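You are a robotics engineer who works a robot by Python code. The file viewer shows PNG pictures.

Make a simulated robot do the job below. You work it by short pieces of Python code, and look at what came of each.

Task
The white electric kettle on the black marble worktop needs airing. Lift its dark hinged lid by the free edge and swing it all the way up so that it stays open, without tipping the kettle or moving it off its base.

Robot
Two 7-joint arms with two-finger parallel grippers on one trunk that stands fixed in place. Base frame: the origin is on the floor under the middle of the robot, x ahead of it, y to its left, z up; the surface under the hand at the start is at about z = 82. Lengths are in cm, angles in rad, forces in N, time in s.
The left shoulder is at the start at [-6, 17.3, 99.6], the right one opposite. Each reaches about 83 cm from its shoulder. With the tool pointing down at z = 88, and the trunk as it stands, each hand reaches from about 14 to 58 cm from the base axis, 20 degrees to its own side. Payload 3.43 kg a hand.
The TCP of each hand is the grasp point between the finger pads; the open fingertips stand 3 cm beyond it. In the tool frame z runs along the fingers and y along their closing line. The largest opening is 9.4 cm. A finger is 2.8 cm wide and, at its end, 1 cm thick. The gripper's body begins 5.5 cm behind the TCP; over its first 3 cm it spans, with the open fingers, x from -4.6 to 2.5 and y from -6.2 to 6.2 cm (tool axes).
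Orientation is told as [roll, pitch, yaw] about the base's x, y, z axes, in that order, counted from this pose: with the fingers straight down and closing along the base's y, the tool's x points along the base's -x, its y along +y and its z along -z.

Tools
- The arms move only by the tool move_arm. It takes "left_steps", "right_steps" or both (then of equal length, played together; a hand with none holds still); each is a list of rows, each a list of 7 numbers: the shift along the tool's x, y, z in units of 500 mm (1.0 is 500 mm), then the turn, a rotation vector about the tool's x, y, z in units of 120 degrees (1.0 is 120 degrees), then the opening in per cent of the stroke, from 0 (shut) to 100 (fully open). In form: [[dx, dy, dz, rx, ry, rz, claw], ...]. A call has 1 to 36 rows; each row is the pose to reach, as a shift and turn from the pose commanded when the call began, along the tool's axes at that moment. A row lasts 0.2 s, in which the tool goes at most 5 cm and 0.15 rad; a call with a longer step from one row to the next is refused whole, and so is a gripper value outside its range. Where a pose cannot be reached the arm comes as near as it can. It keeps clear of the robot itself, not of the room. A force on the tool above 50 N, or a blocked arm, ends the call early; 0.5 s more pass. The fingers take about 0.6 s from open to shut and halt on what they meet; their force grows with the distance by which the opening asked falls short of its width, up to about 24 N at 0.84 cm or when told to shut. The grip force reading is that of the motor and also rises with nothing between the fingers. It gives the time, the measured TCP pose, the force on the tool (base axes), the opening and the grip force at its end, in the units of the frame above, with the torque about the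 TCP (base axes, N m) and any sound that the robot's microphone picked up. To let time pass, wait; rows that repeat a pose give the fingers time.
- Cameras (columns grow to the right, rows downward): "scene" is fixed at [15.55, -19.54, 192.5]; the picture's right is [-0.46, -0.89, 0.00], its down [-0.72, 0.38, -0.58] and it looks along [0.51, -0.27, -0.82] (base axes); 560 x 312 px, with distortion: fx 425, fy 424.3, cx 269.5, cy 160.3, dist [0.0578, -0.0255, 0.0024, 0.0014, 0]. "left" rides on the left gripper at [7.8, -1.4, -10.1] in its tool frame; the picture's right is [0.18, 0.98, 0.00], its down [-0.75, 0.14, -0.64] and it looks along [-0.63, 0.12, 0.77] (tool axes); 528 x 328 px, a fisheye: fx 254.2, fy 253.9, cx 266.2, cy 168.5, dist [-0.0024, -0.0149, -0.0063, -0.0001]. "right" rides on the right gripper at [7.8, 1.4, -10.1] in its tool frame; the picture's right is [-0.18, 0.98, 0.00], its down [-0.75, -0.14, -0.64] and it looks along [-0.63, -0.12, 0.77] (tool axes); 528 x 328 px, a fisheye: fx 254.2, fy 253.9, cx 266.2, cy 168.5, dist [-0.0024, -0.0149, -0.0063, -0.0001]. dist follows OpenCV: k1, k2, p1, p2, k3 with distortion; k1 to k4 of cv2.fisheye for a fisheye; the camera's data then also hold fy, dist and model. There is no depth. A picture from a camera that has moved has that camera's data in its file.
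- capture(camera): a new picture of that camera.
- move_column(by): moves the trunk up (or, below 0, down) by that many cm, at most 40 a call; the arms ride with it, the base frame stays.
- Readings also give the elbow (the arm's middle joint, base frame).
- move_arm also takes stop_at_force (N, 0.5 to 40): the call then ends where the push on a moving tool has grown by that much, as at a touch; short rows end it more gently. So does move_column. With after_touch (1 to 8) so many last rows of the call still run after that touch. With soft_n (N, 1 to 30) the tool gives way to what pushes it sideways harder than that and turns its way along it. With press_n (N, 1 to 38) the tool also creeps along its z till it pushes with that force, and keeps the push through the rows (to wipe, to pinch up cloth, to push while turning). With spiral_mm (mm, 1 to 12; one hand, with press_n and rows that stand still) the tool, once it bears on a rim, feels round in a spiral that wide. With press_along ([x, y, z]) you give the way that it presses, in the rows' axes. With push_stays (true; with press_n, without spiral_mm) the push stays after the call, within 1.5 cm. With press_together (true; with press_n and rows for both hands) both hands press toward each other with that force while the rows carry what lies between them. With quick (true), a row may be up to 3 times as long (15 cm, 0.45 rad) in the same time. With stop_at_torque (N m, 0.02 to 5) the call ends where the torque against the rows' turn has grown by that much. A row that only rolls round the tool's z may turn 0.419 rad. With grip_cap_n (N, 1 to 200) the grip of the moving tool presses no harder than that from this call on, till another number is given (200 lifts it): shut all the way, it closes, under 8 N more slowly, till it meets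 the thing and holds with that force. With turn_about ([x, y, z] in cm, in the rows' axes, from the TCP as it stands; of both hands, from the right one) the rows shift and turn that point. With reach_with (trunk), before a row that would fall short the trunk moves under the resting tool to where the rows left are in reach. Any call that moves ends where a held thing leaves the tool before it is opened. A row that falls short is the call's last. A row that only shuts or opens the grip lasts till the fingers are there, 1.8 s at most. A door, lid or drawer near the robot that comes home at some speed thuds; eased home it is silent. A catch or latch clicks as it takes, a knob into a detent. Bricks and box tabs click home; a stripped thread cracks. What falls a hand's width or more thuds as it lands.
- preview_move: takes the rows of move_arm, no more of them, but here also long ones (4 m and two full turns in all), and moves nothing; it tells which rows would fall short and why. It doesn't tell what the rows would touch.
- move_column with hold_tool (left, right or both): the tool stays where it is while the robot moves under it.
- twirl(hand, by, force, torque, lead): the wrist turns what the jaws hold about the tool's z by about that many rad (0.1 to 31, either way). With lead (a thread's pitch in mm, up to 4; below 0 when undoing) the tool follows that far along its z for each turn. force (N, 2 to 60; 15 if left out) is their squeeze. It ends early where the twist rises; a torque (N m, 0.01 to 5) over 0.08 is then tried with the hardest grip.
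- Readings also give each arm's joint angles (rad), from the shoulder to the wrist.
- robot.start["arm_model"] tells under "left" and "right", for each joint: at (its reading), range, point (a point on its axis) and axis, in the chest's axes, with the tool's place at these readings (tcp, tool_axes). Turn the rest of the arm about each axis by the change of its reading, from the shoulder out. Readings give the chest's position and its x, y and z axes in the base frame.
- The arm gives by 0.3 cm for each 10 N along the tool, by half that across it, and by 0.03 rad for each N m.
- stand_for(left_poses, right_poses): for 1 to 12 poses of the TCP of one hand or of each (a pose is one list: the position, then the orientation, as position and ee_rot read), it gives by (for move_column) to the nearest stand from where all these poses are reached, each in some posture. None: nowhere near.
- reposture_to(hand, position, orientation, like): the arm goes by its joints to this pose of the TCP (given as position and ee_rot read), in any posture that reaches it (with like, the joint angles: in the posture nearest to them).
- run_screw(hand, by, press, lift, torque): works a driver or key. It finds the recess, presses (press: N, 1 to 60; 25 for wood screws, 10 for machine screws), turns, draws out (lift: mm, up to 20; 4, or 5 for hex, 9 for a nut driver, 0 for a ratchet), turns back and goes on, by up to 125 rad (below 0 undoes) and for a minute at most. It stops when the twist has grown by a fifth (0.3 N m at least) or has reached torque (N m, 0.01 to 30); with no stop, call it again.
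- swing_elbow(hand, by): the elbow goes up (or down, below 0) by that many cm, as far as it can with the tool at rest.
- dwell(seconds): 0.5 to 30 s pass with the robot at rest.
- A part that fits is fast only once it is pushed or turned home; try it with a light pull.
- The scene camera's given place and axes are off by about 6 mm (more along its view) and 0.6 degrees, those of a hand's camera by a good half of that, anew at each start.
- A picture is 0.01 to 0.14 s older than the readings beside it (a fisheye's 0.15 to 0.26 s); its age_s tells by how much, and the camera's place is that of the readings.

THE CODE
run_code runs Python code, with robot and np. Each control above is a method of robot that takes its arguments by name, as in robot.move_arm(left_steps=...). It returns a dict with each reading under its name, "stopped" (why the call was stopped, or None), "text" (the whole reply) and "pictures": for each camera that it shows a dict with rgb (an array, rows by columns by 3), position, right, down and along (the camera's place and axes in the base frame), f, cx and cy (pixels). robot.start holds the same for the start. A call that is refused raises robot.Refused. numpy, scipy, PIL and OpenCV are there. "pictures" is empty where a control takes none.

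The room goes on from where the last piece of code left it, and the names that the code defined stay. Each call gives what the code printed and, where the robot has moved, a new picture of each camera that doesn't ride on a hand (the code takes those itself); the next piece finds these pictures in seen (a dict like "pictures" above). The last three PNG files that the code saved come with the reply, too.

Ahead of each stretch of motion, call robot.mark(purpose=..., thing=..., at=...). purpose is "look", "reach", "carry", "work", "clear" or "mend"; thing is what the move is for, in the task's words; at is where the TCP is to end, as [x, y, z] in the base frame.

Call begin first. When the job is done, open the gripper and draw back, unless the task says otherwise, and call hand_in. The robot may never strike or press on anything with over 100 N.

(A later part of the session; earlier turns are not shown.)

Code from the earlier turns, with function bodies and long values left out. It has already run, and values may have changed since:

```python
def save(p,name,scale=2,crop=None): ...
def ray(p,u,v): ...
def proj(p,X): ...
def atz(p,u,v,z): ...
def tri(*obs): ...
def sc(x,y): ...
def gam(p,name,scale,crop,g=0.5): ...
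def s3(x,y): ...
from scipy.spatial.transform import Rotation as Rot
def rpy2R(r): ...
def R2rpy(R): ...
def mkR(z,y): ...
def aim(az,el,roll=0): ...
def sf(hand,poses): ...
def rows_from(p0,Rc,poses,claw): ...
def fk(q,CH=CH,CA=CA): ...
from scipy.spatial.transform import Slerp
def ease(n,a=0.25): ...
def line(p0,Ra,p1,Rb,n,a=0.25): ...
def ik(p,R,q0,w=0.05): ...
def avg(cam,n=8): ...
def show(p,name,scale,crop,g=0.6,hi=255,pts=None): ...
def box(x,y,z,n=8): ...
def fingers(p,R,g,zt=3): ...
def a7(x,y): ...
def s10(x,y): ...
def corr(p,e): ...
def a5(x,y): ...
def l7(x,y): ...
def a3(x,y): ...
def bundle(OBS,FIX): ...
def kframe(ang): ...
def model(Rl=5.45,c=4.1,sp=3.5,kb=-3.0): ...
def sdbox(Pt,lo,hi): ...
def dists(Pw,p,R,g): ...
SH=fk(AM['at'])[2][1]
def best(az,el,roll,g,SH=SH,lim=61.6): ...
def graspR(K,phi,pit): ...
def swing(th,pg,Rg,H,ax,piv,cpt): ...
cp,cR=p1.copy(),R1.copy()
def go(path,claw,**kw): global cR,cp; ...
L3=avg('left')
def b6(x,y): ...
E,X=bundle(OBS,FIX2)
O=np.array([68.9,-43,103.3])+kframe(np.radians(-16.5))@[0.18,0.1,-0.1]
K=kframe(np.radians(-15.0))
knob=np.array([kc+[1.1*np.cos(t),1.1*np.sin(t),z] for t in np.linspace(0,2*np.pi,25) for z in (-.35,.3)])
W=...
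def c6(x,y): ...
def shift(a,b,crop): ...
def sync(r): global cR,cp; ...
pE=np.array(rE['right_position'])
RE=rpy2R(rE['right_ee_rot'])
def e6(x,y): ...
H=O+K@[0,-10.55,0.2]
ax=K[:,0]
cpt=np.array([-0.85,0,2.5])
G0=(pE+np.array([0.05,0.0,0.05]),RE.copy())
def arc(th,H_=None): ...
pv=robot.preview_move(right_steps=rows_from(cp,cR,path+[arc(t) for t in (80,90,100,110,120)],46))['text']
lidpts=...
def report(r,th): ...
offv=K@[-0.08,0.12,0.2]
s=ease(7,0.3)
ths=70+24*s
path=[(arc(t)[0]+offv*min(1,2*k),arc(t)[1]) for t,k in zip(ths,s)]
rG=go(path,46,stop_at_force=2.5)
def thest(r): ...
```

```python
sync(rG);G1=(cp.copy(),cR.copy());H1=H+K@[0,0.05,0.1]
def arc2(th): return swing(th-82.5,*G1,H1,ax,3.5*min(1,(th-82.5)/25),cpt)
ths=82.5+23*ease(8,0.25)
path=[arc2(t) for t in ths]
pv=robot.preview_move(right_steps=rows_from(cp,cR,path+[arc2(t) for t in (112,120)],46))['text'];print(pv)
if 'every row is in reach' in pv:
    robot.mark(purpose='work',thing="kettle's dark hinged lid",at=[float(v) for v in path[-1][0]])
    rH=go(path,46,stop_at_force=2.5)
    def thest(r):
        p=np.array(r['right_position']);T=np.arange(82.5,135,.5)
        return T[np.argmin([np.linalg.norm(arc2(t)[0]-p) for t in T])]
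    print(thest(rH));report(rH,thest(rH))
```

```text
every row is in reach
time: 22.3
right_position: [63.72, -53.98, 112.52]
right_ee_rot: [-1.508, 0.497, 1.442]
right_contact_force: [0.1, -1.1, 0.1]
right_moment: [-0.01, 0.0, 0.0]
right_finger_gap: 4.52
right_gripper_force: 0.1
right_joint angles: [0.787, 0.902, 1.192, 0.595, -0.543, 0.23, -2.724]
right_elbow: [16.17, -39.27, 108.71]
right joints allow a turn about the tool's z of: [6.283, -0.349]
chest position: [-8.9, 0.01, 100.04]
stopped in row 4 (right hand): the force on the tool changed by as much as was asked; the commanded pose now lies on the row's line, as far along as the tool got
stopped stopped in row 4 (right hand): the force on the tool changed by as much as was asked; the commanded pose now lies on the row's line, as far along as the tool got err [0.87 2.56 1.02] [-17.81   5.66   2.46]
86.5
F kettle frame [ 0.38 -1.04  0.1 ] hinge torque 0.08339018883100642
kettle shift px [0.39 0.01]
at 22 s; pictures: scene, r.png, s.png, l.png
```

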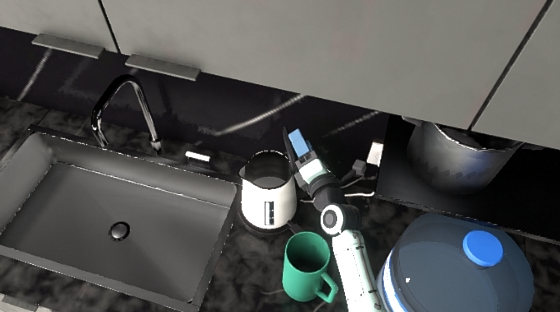

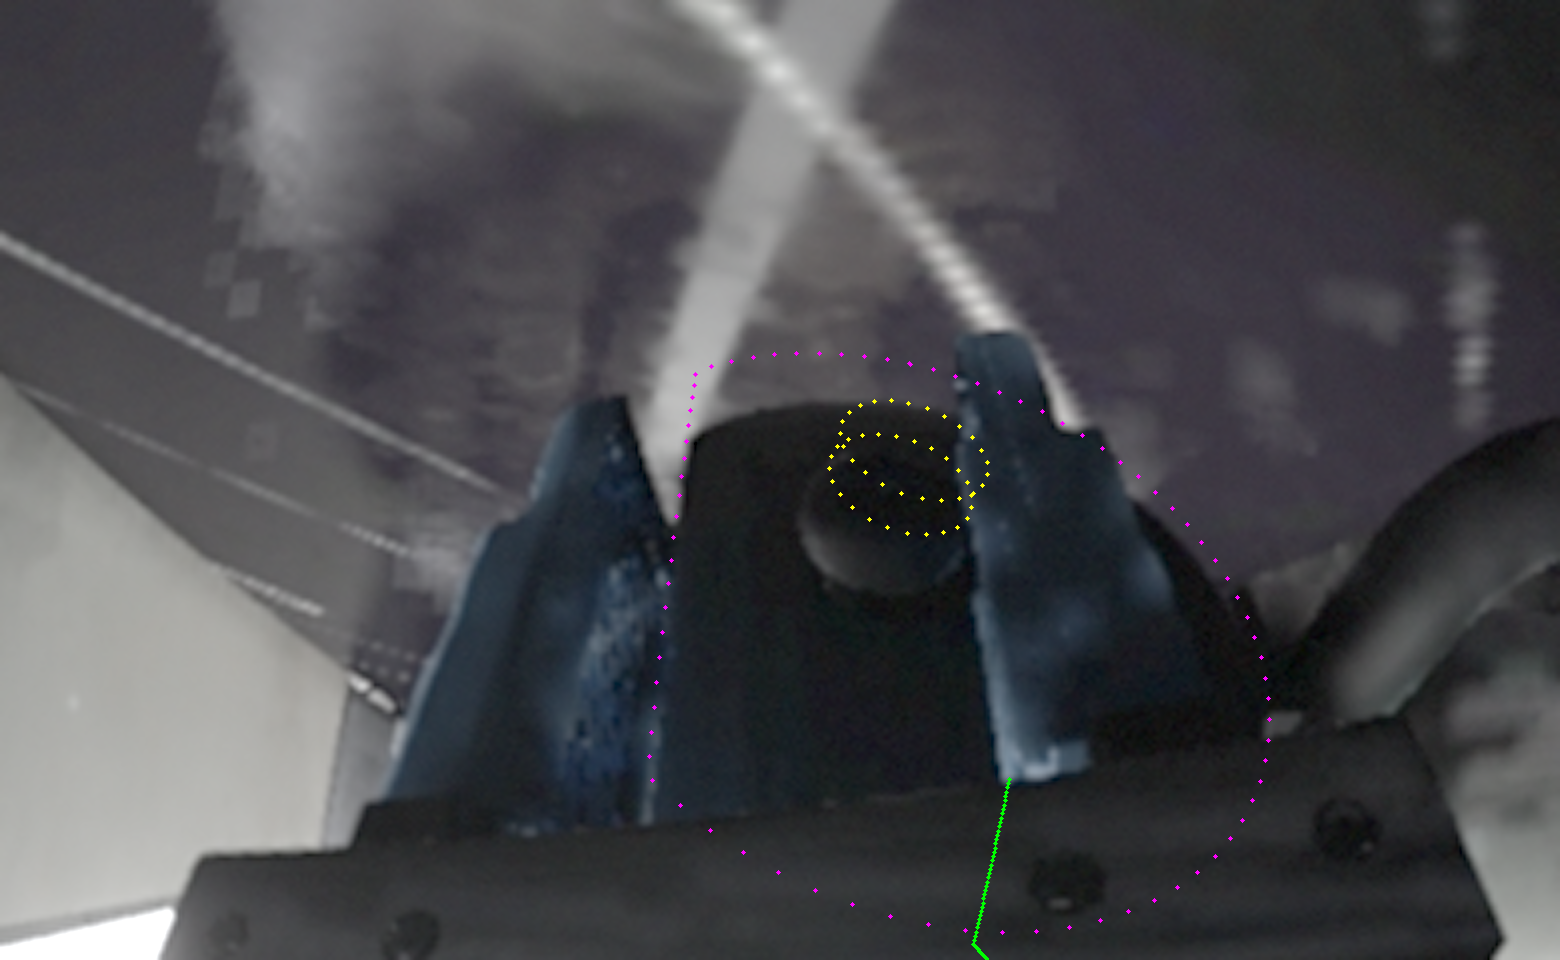

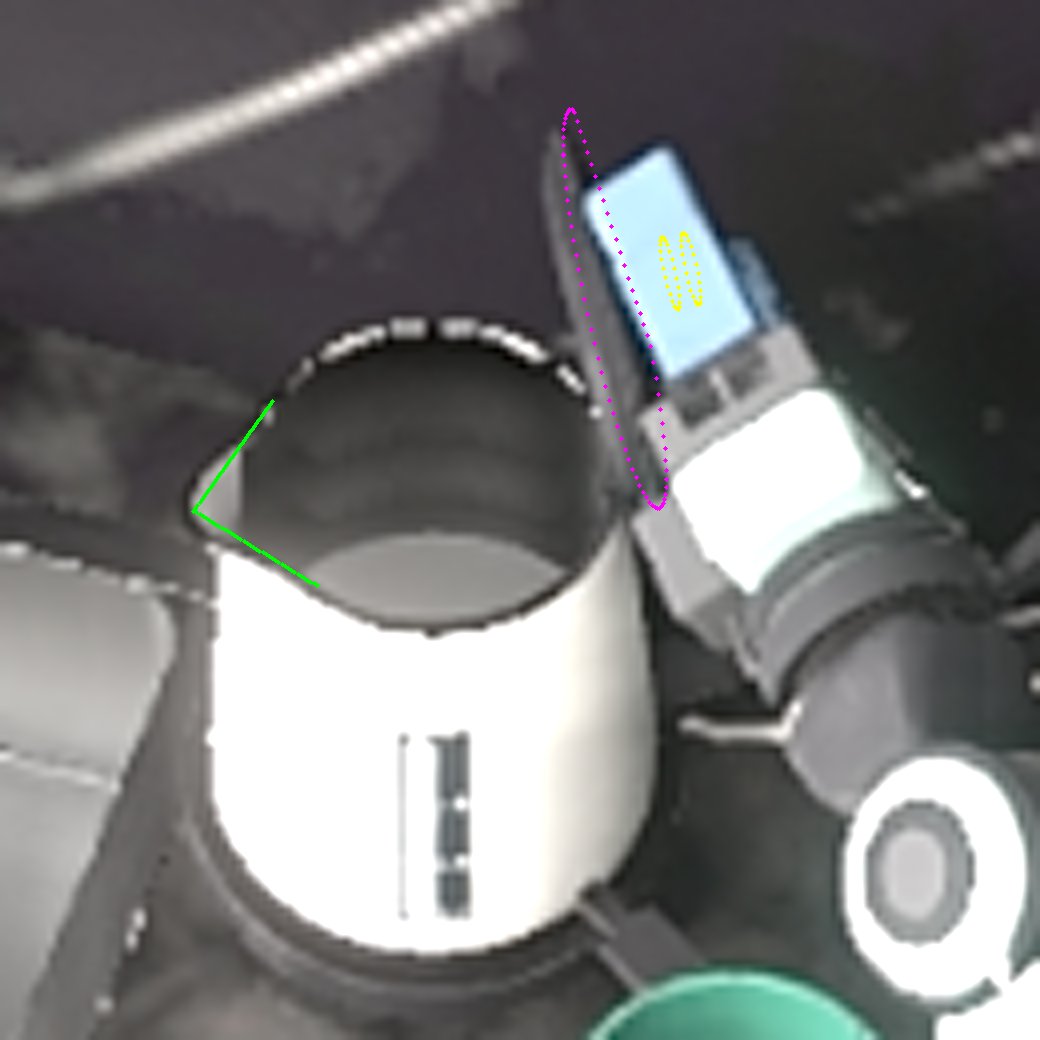

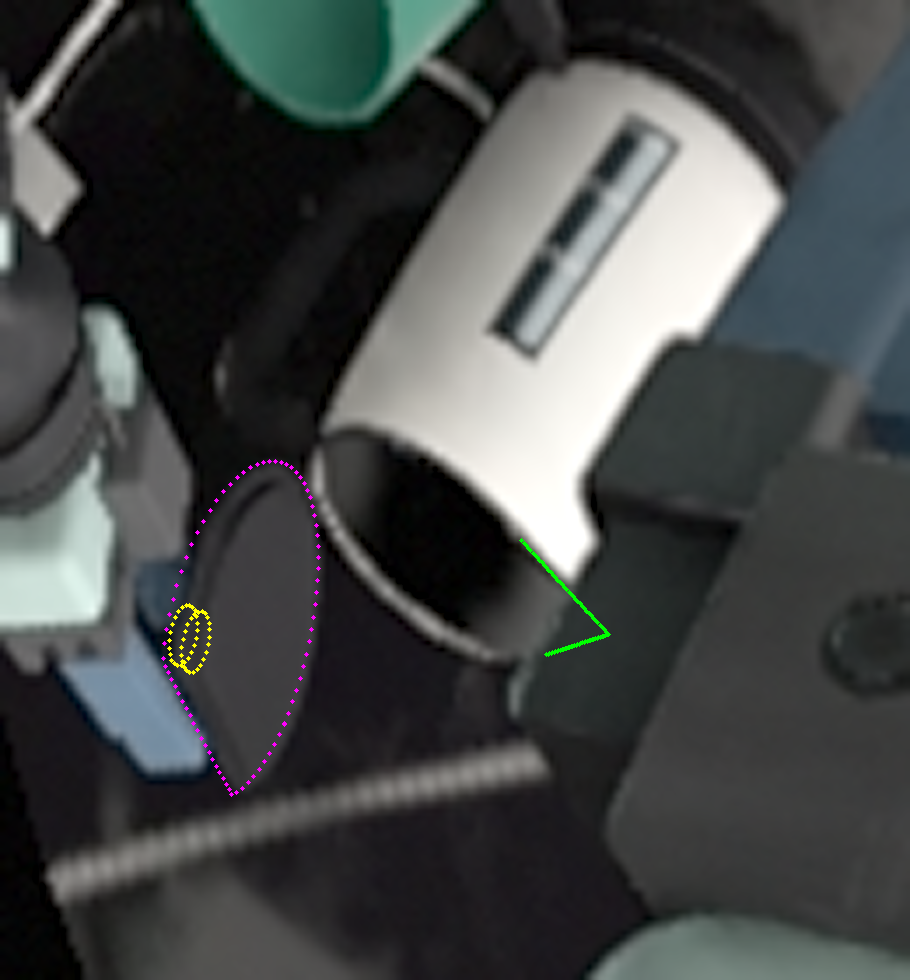

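```python
pH=np.array(rH['right_position']);RH=rpy2R(rH['right_ee_rot'])
Hi=corr(avg('right',12),E['r']);S8=corr(avg('scene'),E['s']);L8=corr(avg('left'),E['l'])
show(Hi,'r.png',7,(200,90,400,235),0.5,40,lidpts(81)[:2]+[(H+np.outer(np.linspace(-1.4,1.4,5),ax),(255,0,0))])
show(S8,'s.png',12,(260,115,330,200),0.7,200,lidpts(81))
show(L8,'l.png',12,(0,180,80,255),0.6,120,lidpts(81))
for th in (79,81,83):
    Q=Rot.from_rotvec(ax*np.radians(th)).as_matrix()
    print(th,'edge',RH.T@(H+Q@(O-H)-pH),'knob',RH.T@(H+Q@(X['knobc']-H)-pH),'axis',RH.T@ax)
```

```text
79 edge [-2.38 -2.83  2.64] knob [-1.26  0.78  2.5 ] axis [0.12 0.   0.99]
81 edge [-2.03 -2.71  2.6 ] knob [-1.04  0.92  2.48] axis [0.12 0.   0.99]
83 edge [-1.69 -2.59  2.56] knob [-0.82  1.08  2.45] axis [0.12 0.   0.99]
at 22 s; pictures: r.png, s.png, l.png
```

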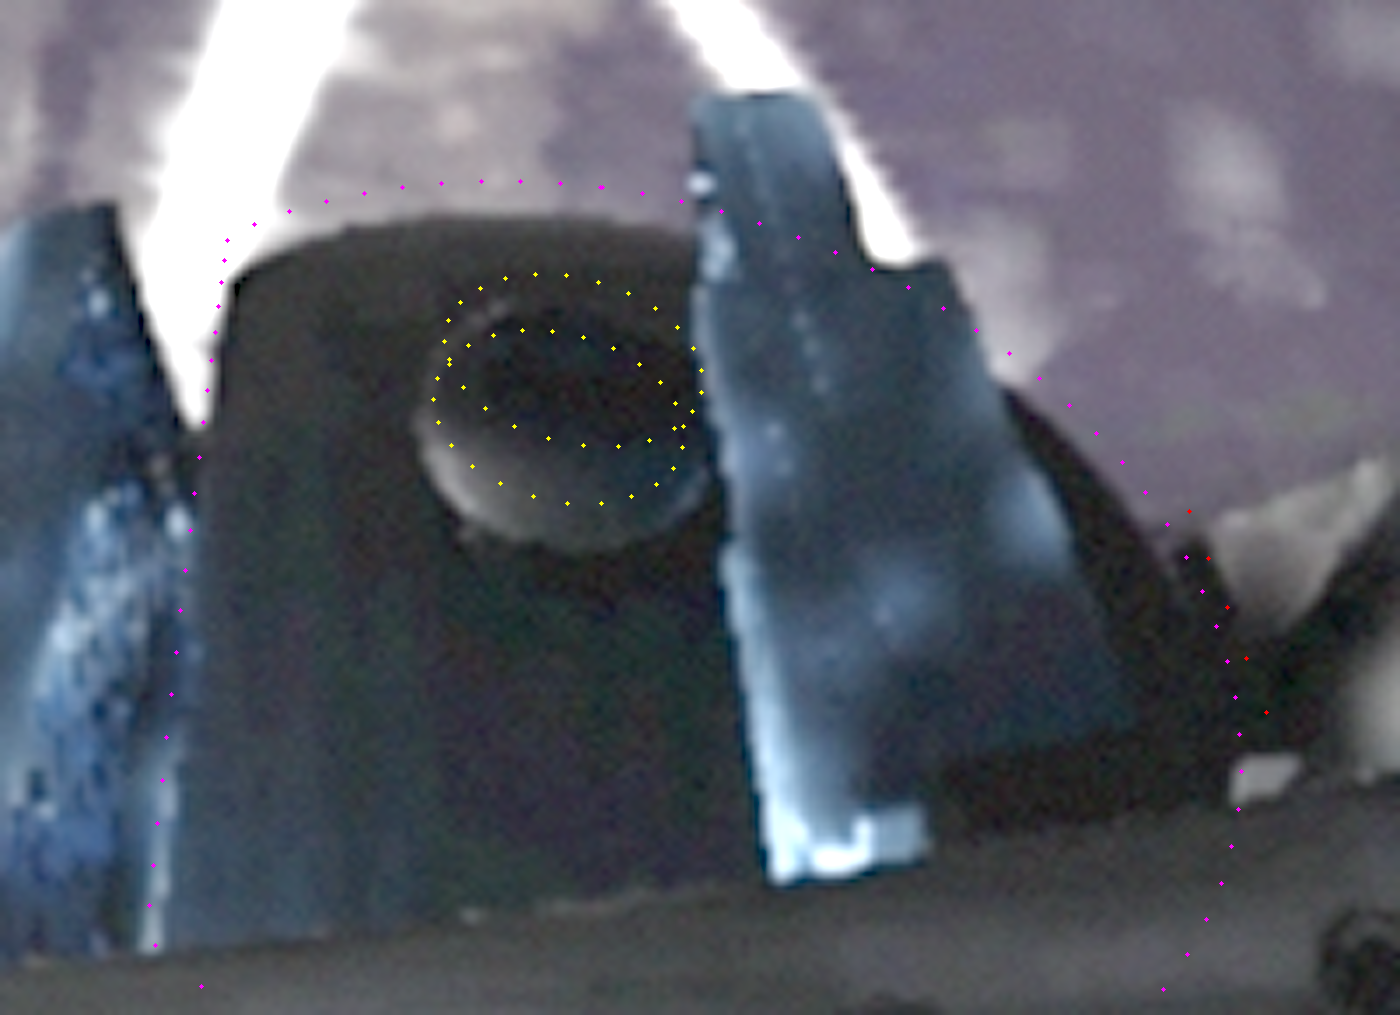

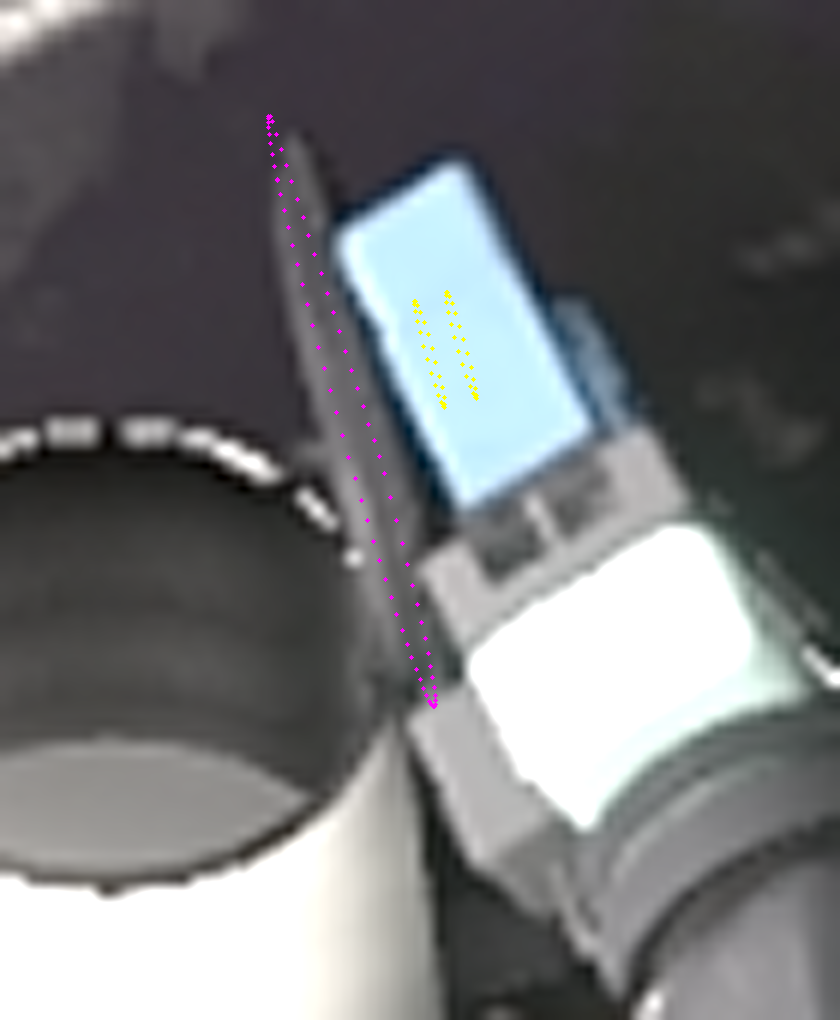

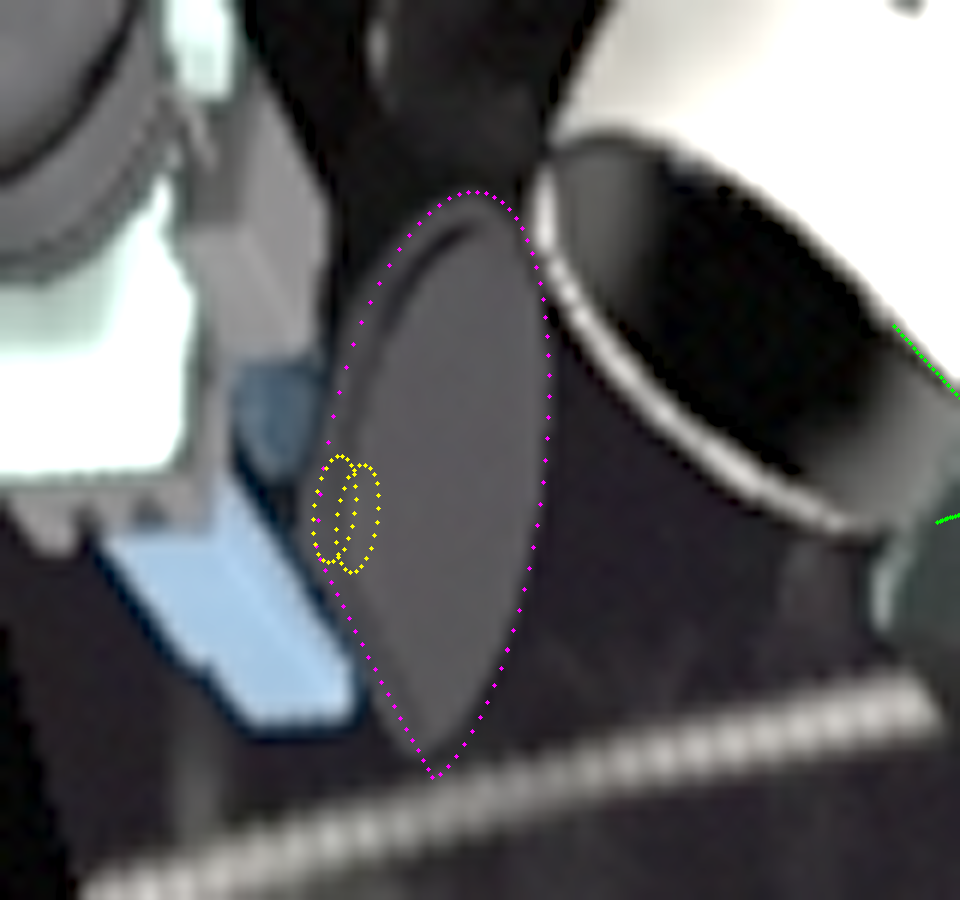

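```python
sync(rH)
edge=pH+RH@[-1.75,-2.58,2.15]
Rn=Rot.from_rotvec(-ax*np.radians(7)).as_matrix()@RH
pn=edge-Rn@[-0.85,-2.42,2.15]
sl=Slerp([0,1],Rot.from_matrix([cR,Rn]))
ts=[0.03,0.1,0.35,0.7,0.93,1,1,1]
path=[(cp+(pn-cp)*t,sl(t).as_matrix()) for t in ts]
cl=[61,61,61,61,61,58,44,44]
pv=robot.preview_move(right_steps=rows_from(cp,cR,path,cl))['text'];print(pv,pn)
if 'every row is in reach' in pv:
    robot.mark(purpose='mend',thing="free edge of the kettle's lid",at=[float(v) for v in pn])
    rI=go(path,cl,grip_cap_n=9)
    pI=np.array(rI['right_position']);RI=rpy2R(rI['right_ee_rot'])
    Ii=corr(avg('right',12),E['r']);S9=corr(avg('scene'),E['s']);L9=corr(avg('left'),E['l'])
    show(Ii,'r.png',7,(200,90,400,235),0.5,40,lidpts(81)[:2])
    show(S9,'s.png',12,(260,115,330,200),0.7,200,lidpts(81))
    show(L9,'l.png',12,(0,180,80,255),0.6,120,lidpts(81))
    print('kettle shift px',shift(L8,L9,(65,142,102,184)),shift(S8,S9,(240,170,280,230)))
```

```text
every row is in reach [ 63.8  -53.29 112.5 ]
time: 25.4
right_position: [63.66, -53.37, 112.7]
right_ee_rot: [-1.493, 0.62, 1.452]
right_contact_force: [1.1, -0.7, 2.1]
right_mean force: [0.85, -0.11, 2.52]
right_moment: [0.03, 0.02, -0.04]
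right_finger_gap: 4.96
right_gripper_force: 7.0
right_joint angles: [0.794, 0.866, 1.131, 0.66, -0.588, 0.188, -2.731]
right_elbow: [15.81, -39.05, 109.71]
right joints allow a turn about the tool's z of: [6.283, -0.524]
chest position: [-8.9, 0.01, 100.04]
stopped None err [-0.14 -0.08  0.2 ] [-0.14 -0.21  0.13]
kettle shift px [-0.08 -0.01] [0.01 0.04]
at 25 s; pictures: scene, r.png, s.png, l.png
```

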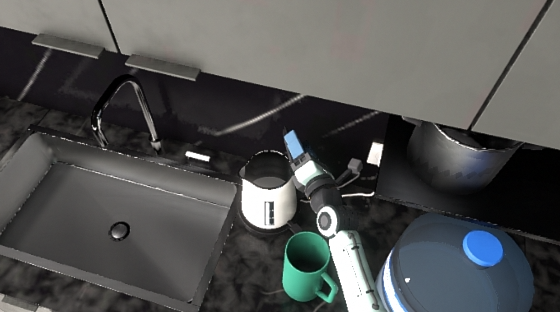

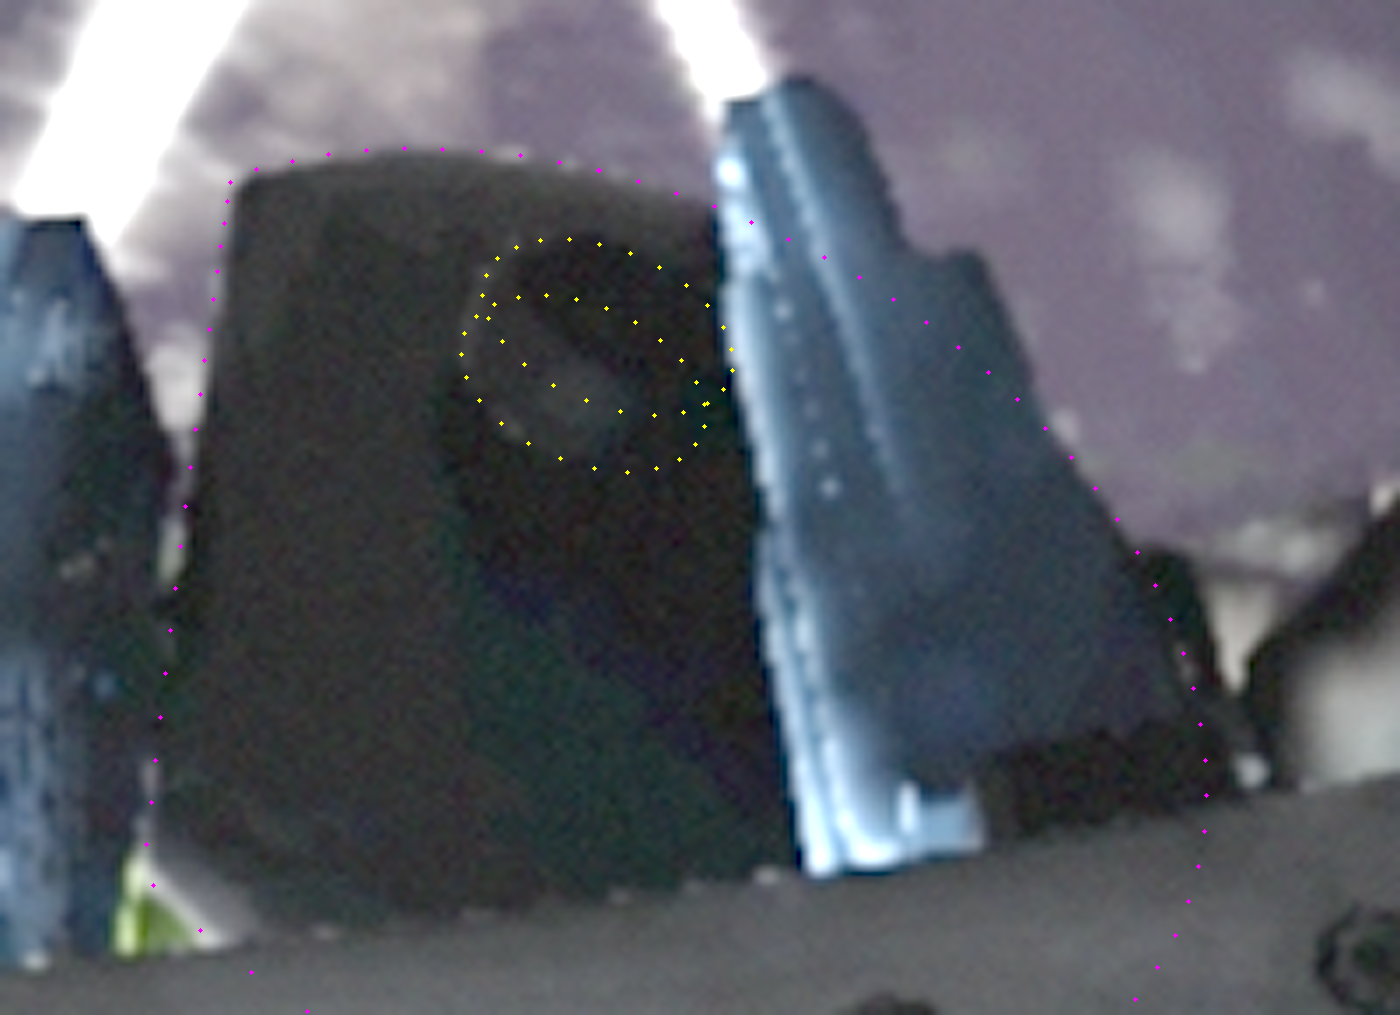

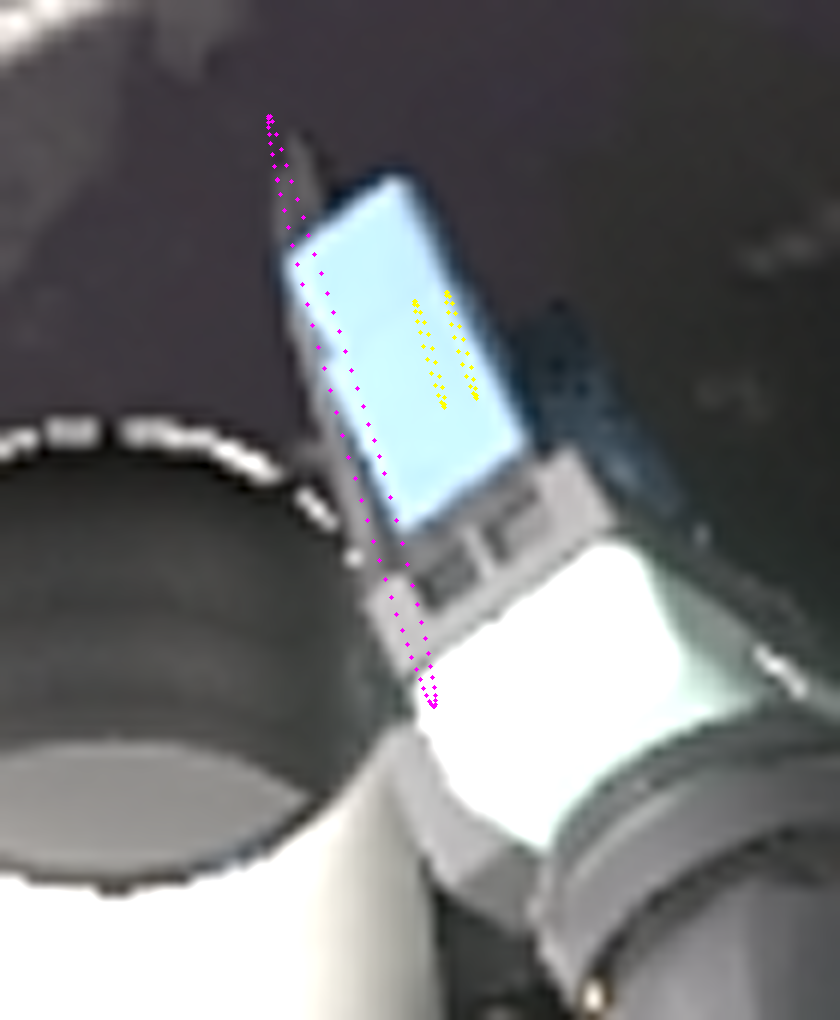

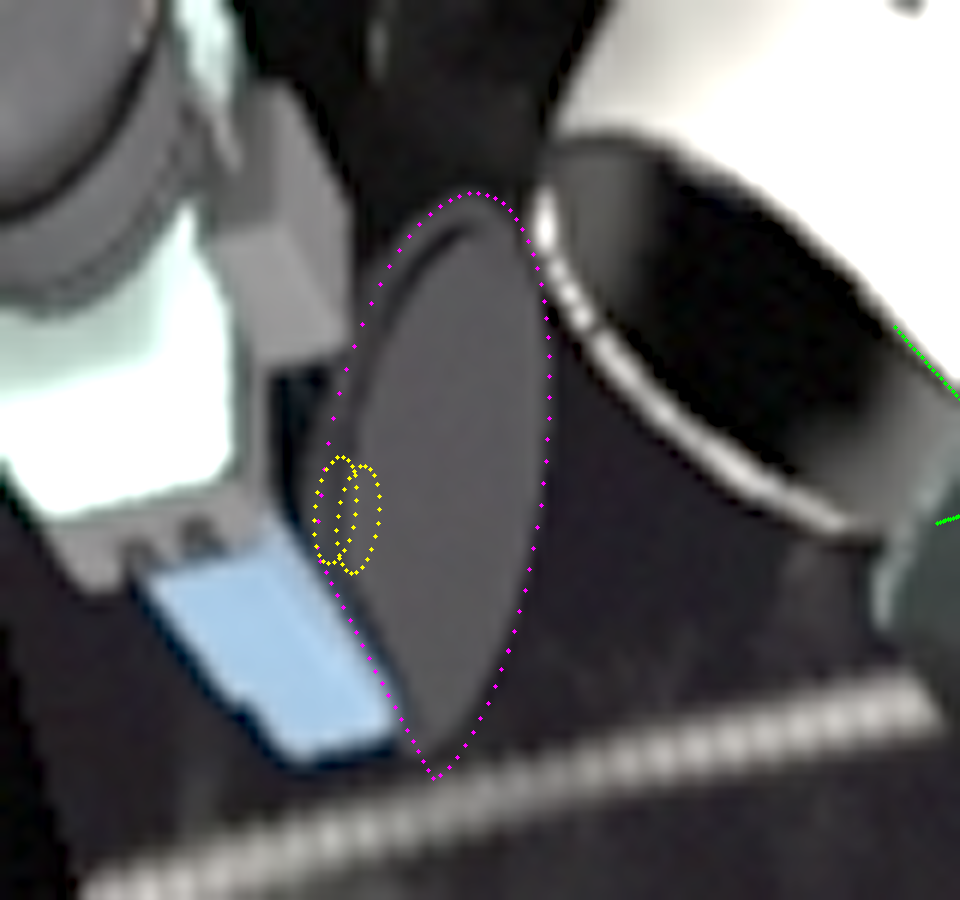

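```python
G2=(cp.copy(),cR.copy())
def arc3(d): return swing(d,*G2,H1,ax,0,cpt)
path=[arc3(d) for d in (1,2.3,3.5,4,4,4)]
robot.mark(purpose='work',thing="kettle's dark hinged lid",at=[float(v) for v in path[-1][0]])
rJ=go(path,44,stop_at_force=6)
pJ=np.array(rJ['right_position']);RJ=rpy2R(rJ['right_ee_rot'])
for r_ in (rI,rJ):
    p=np.array(r_['right_position']);F=np.array(r_.get('right_mean force',r_['right_contact_force']));M=np.array(r_['right_moment'])
    print('F kettle frame',F@K,'hinge torque',(np.cross((p-H)/100,F)+M)@ax)
Ji=corr(avg('right',12),E['r']);S10=corr(avg('scene'),E['s']);L10=corr(avg('left'),E['l'])
show(Ji,'r.png',7,(200,90,400,235),0.5,40,lidpts(81)[:2])
show(S10,'s.png',12,(260,115,330,200),0.7,200,lidpts(81))
show(L10,'l.png',12,(0,180,80,255),0.6,120,lidpts(81))
print('kettle shift px',shift(L8,L10,(65,142,102,184)),shift(S8,S10,(240,170,280,230)))
```

```text
time: 28.8
right_position: [63.61, -53.69, 112.57]
right_ee_rot: [-1.506, 0.551, 1.449]
right_contact_force: [-1.1, 3.0, 1.9]
right_mean force: [-0.62, 2.4, 2.36]
right_moment: [0.05, -0.05, 0.13]
right_finger_gap: 4.75
right_gripper_force: 7.4
right_joint angles: [0.794, 0.897, 1.192, 0.62, -0.569, 0.216, -2.747]
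right_elbow: [16.29, -39.31, 108.85]
right joints allow a turn about the tool's z of: [6.283, -0.349]
chest position: [-8.92, 0.03, 100.04]
stopped None err [-0.02  0.21  0.15] [-0.16 -0.28  0.35]
F kettle frame [0.85 0.11 2.52] hinge torque -0.009913366144071583
F kettle frame [-1.22  2.16  2.36] hinge torque -0.1658964419266807
kettle shift px [-0.89 -0.3 ] [0.88 0.22]
at 29 s; pictures: scene, r.png, s.png, l.png
```

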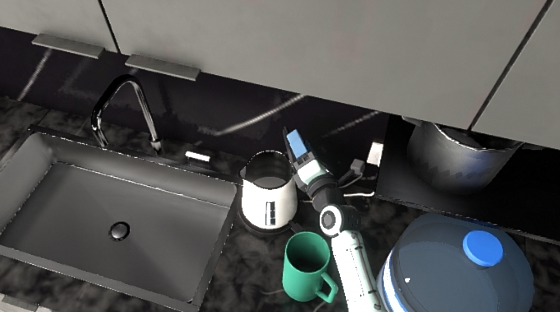

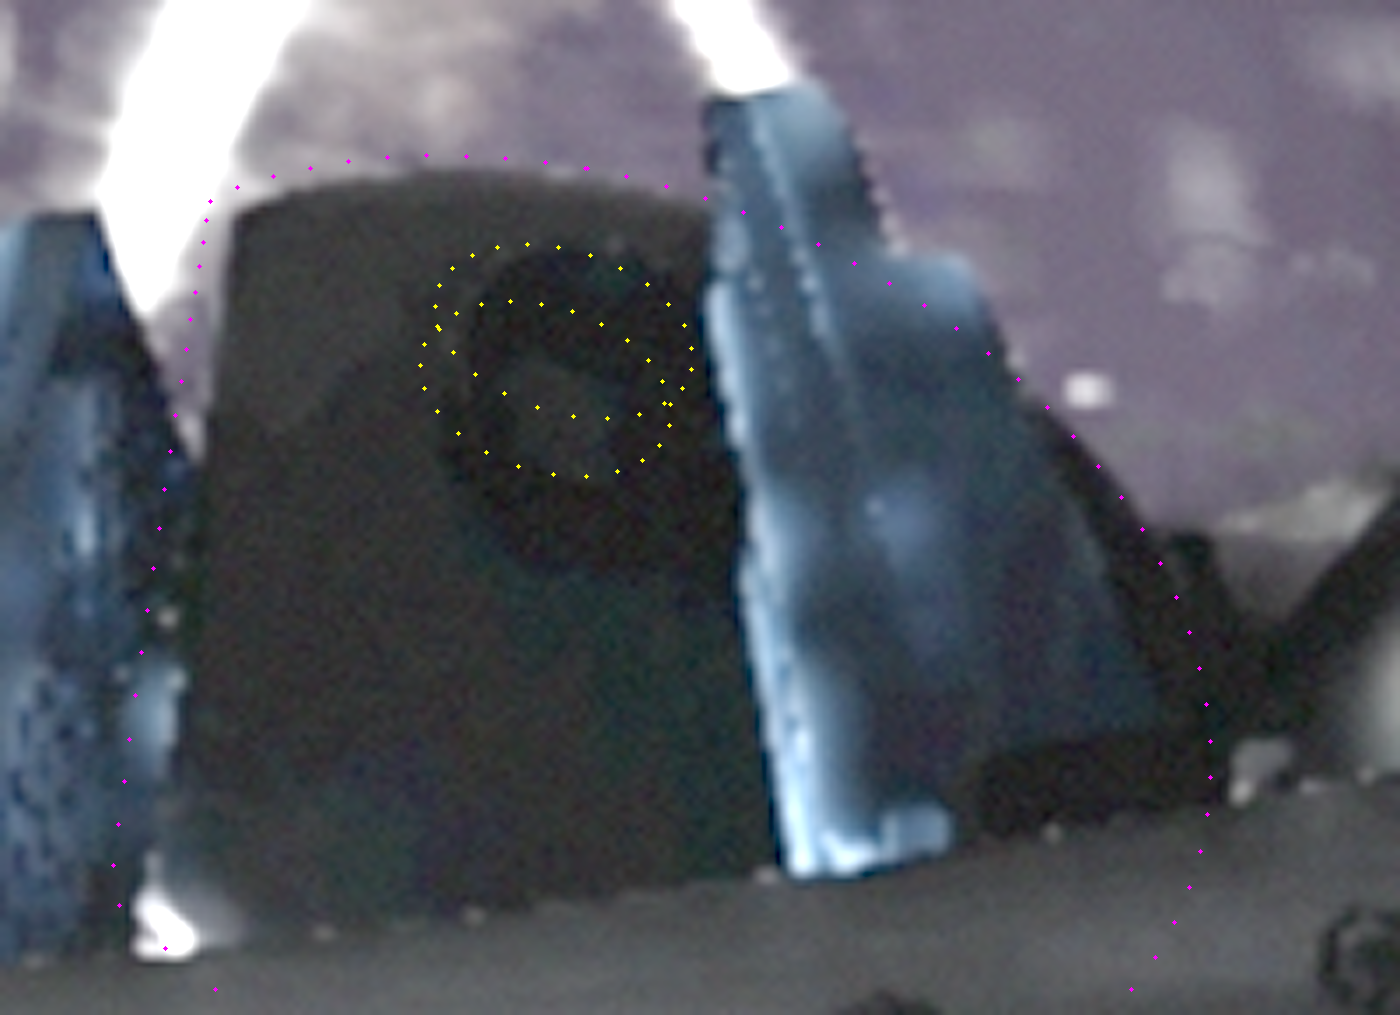

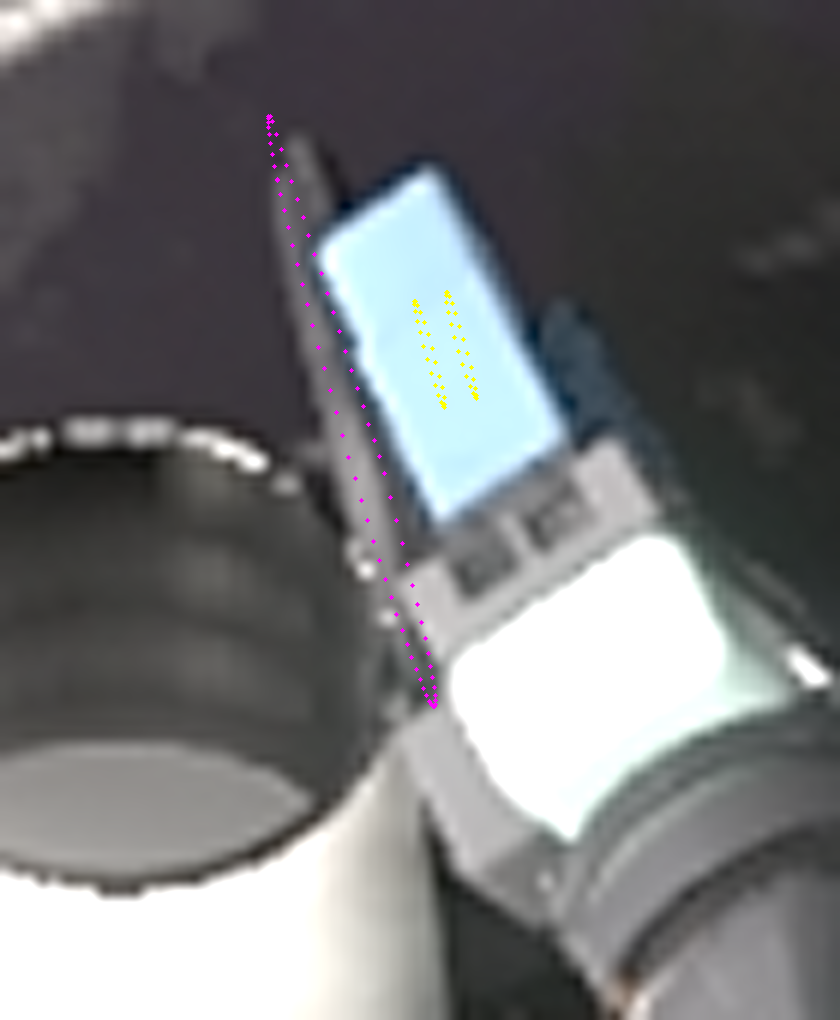

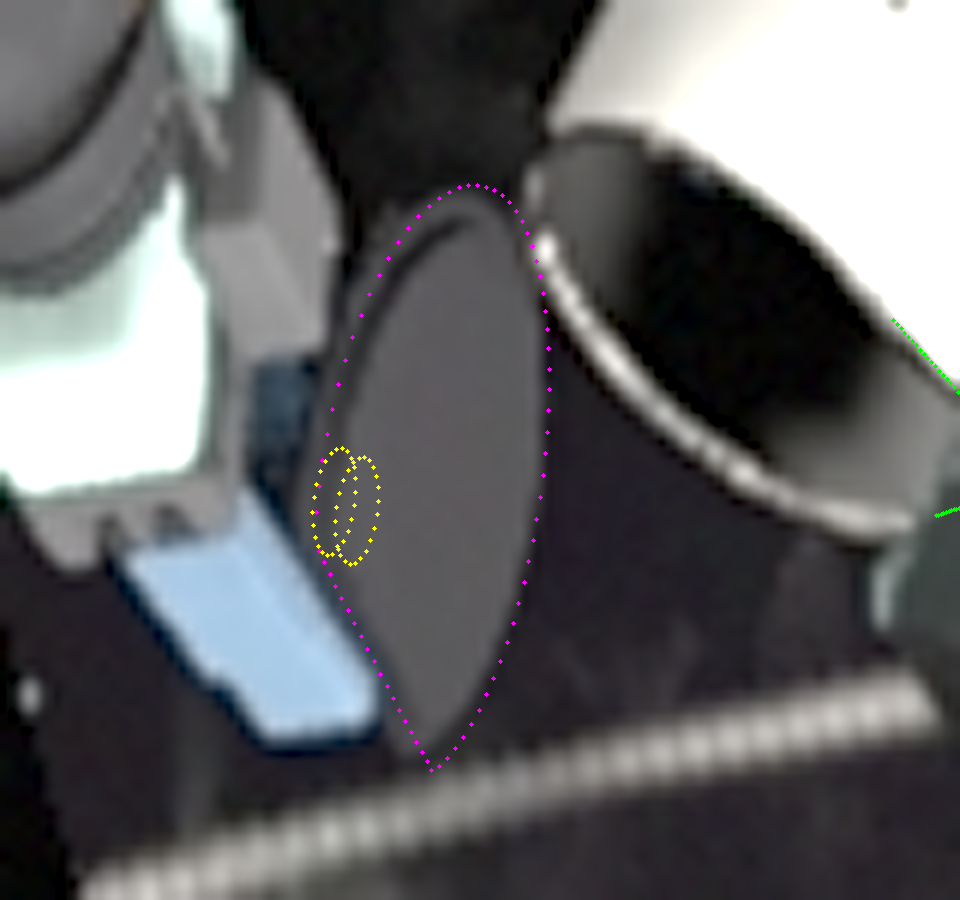

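```python
pa=cp.copy();Ra=cR.copy()
pb=pa-8*ax-0.6*K[:,1]+[0,0,0.3];pc=np.array([49.5,-47.5,116.5])
s=ease(11,0.35)
path=[(pa+[0,0.1,0.1],Ra),(pa+[0,0.12,0.12],Ra),(pa+[0,0.1,0.12],Ra)]+[((1-t)**2*(pa+[0,0.1,0.12])+2*t*(1-t)*pb+t*t*pc,Ra) for t in s]
cl=[58,68,76,84,92]+[100]*9
q=np.array(rJ['right_joint angles'])
for p,R in path: q,e=ik(p,R,q)
print(q,fk(q)[2][[3,5]],pc+Ra@[7.8,1.4,-10.1],'lowest finger',pa+Ra@[-1.4,6.2,0])
pv=robot.preview_move(right_steps=rows_from(cp,cR,path,cl))['text'];print(pv)
if 'every row is in reach' in pv:
    robot.mark(purpose='clear',thing="kettle's dark hinged lid",at=[float(v) for v in pc])
    rK=go(path,cl)
    Ki=corr(avg('right'),E['r']);S11=corr(avg('scene'),E['s']);L11=corr(avg('left'),E['l'])
    show(Ki,'r.png',2.5,None,0.6,220)
    show(S11,'s.png',8,(215,110,345,240),0.7,200,lidpts(81))
    show(L11,'l.png',7,(0,130,130,270),0.6,200,lidpts(81))
    print('kettle shift px',shift(L3,L11,(65,142,102,184)),shift(S8,S11,(240,170,280,230)))
```

```text
[ 1.65  0.37  1.5   1.62 -0.39 -0.21 -2.43] [[  0.22 -39.1  122.86]
 [ 29.31 -44.2  117.74]] [ 38.53 -53.19 119.99] lowest finger [ 62.94 -55.86 106.41]
every row is in reach
time: 32.2
right_position: [55.12, -48.84, 113.75]
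right_ee_rot: [-1.468, 0.526, 1.535]
right_contact_force: [4.8, 1.4, -0.9]
right_moment: [0.06, 0.11, 0.32]
right_finger_gap: 9.44
right_gripper_force: 0.0
right_joint angles: [1.293, 0.579, 1.307, 1.356, -0.506, -0.049, -2.489]
right_elbow: [5.37, -42.28, 117.05]
right joints allow a turn about the tool's z of: [6.283, -1.571]
chest position: [-8.83, 0.02, 100.0]
stops so far: 1, the hardest at 55 N
stopped in row 12 (right hand): the force on the tool passed its limit at 55 N (the readings are from after the stop); the commanded pose is now the measured one
stopped stopped in row 12 (right hand): the force on the tool passed its limit at 55 N (the readings are from after the stop); the commanded pose is now the measured one err [ 5.62 -1.34 -2.75] [1.43 1.46 4.16]
kettle shift px [-0.58 -0.35] [0.8  0.27]
at 32 s; hardest force stop 55 N; pictures: scene, r.png, s.png, l.png
```

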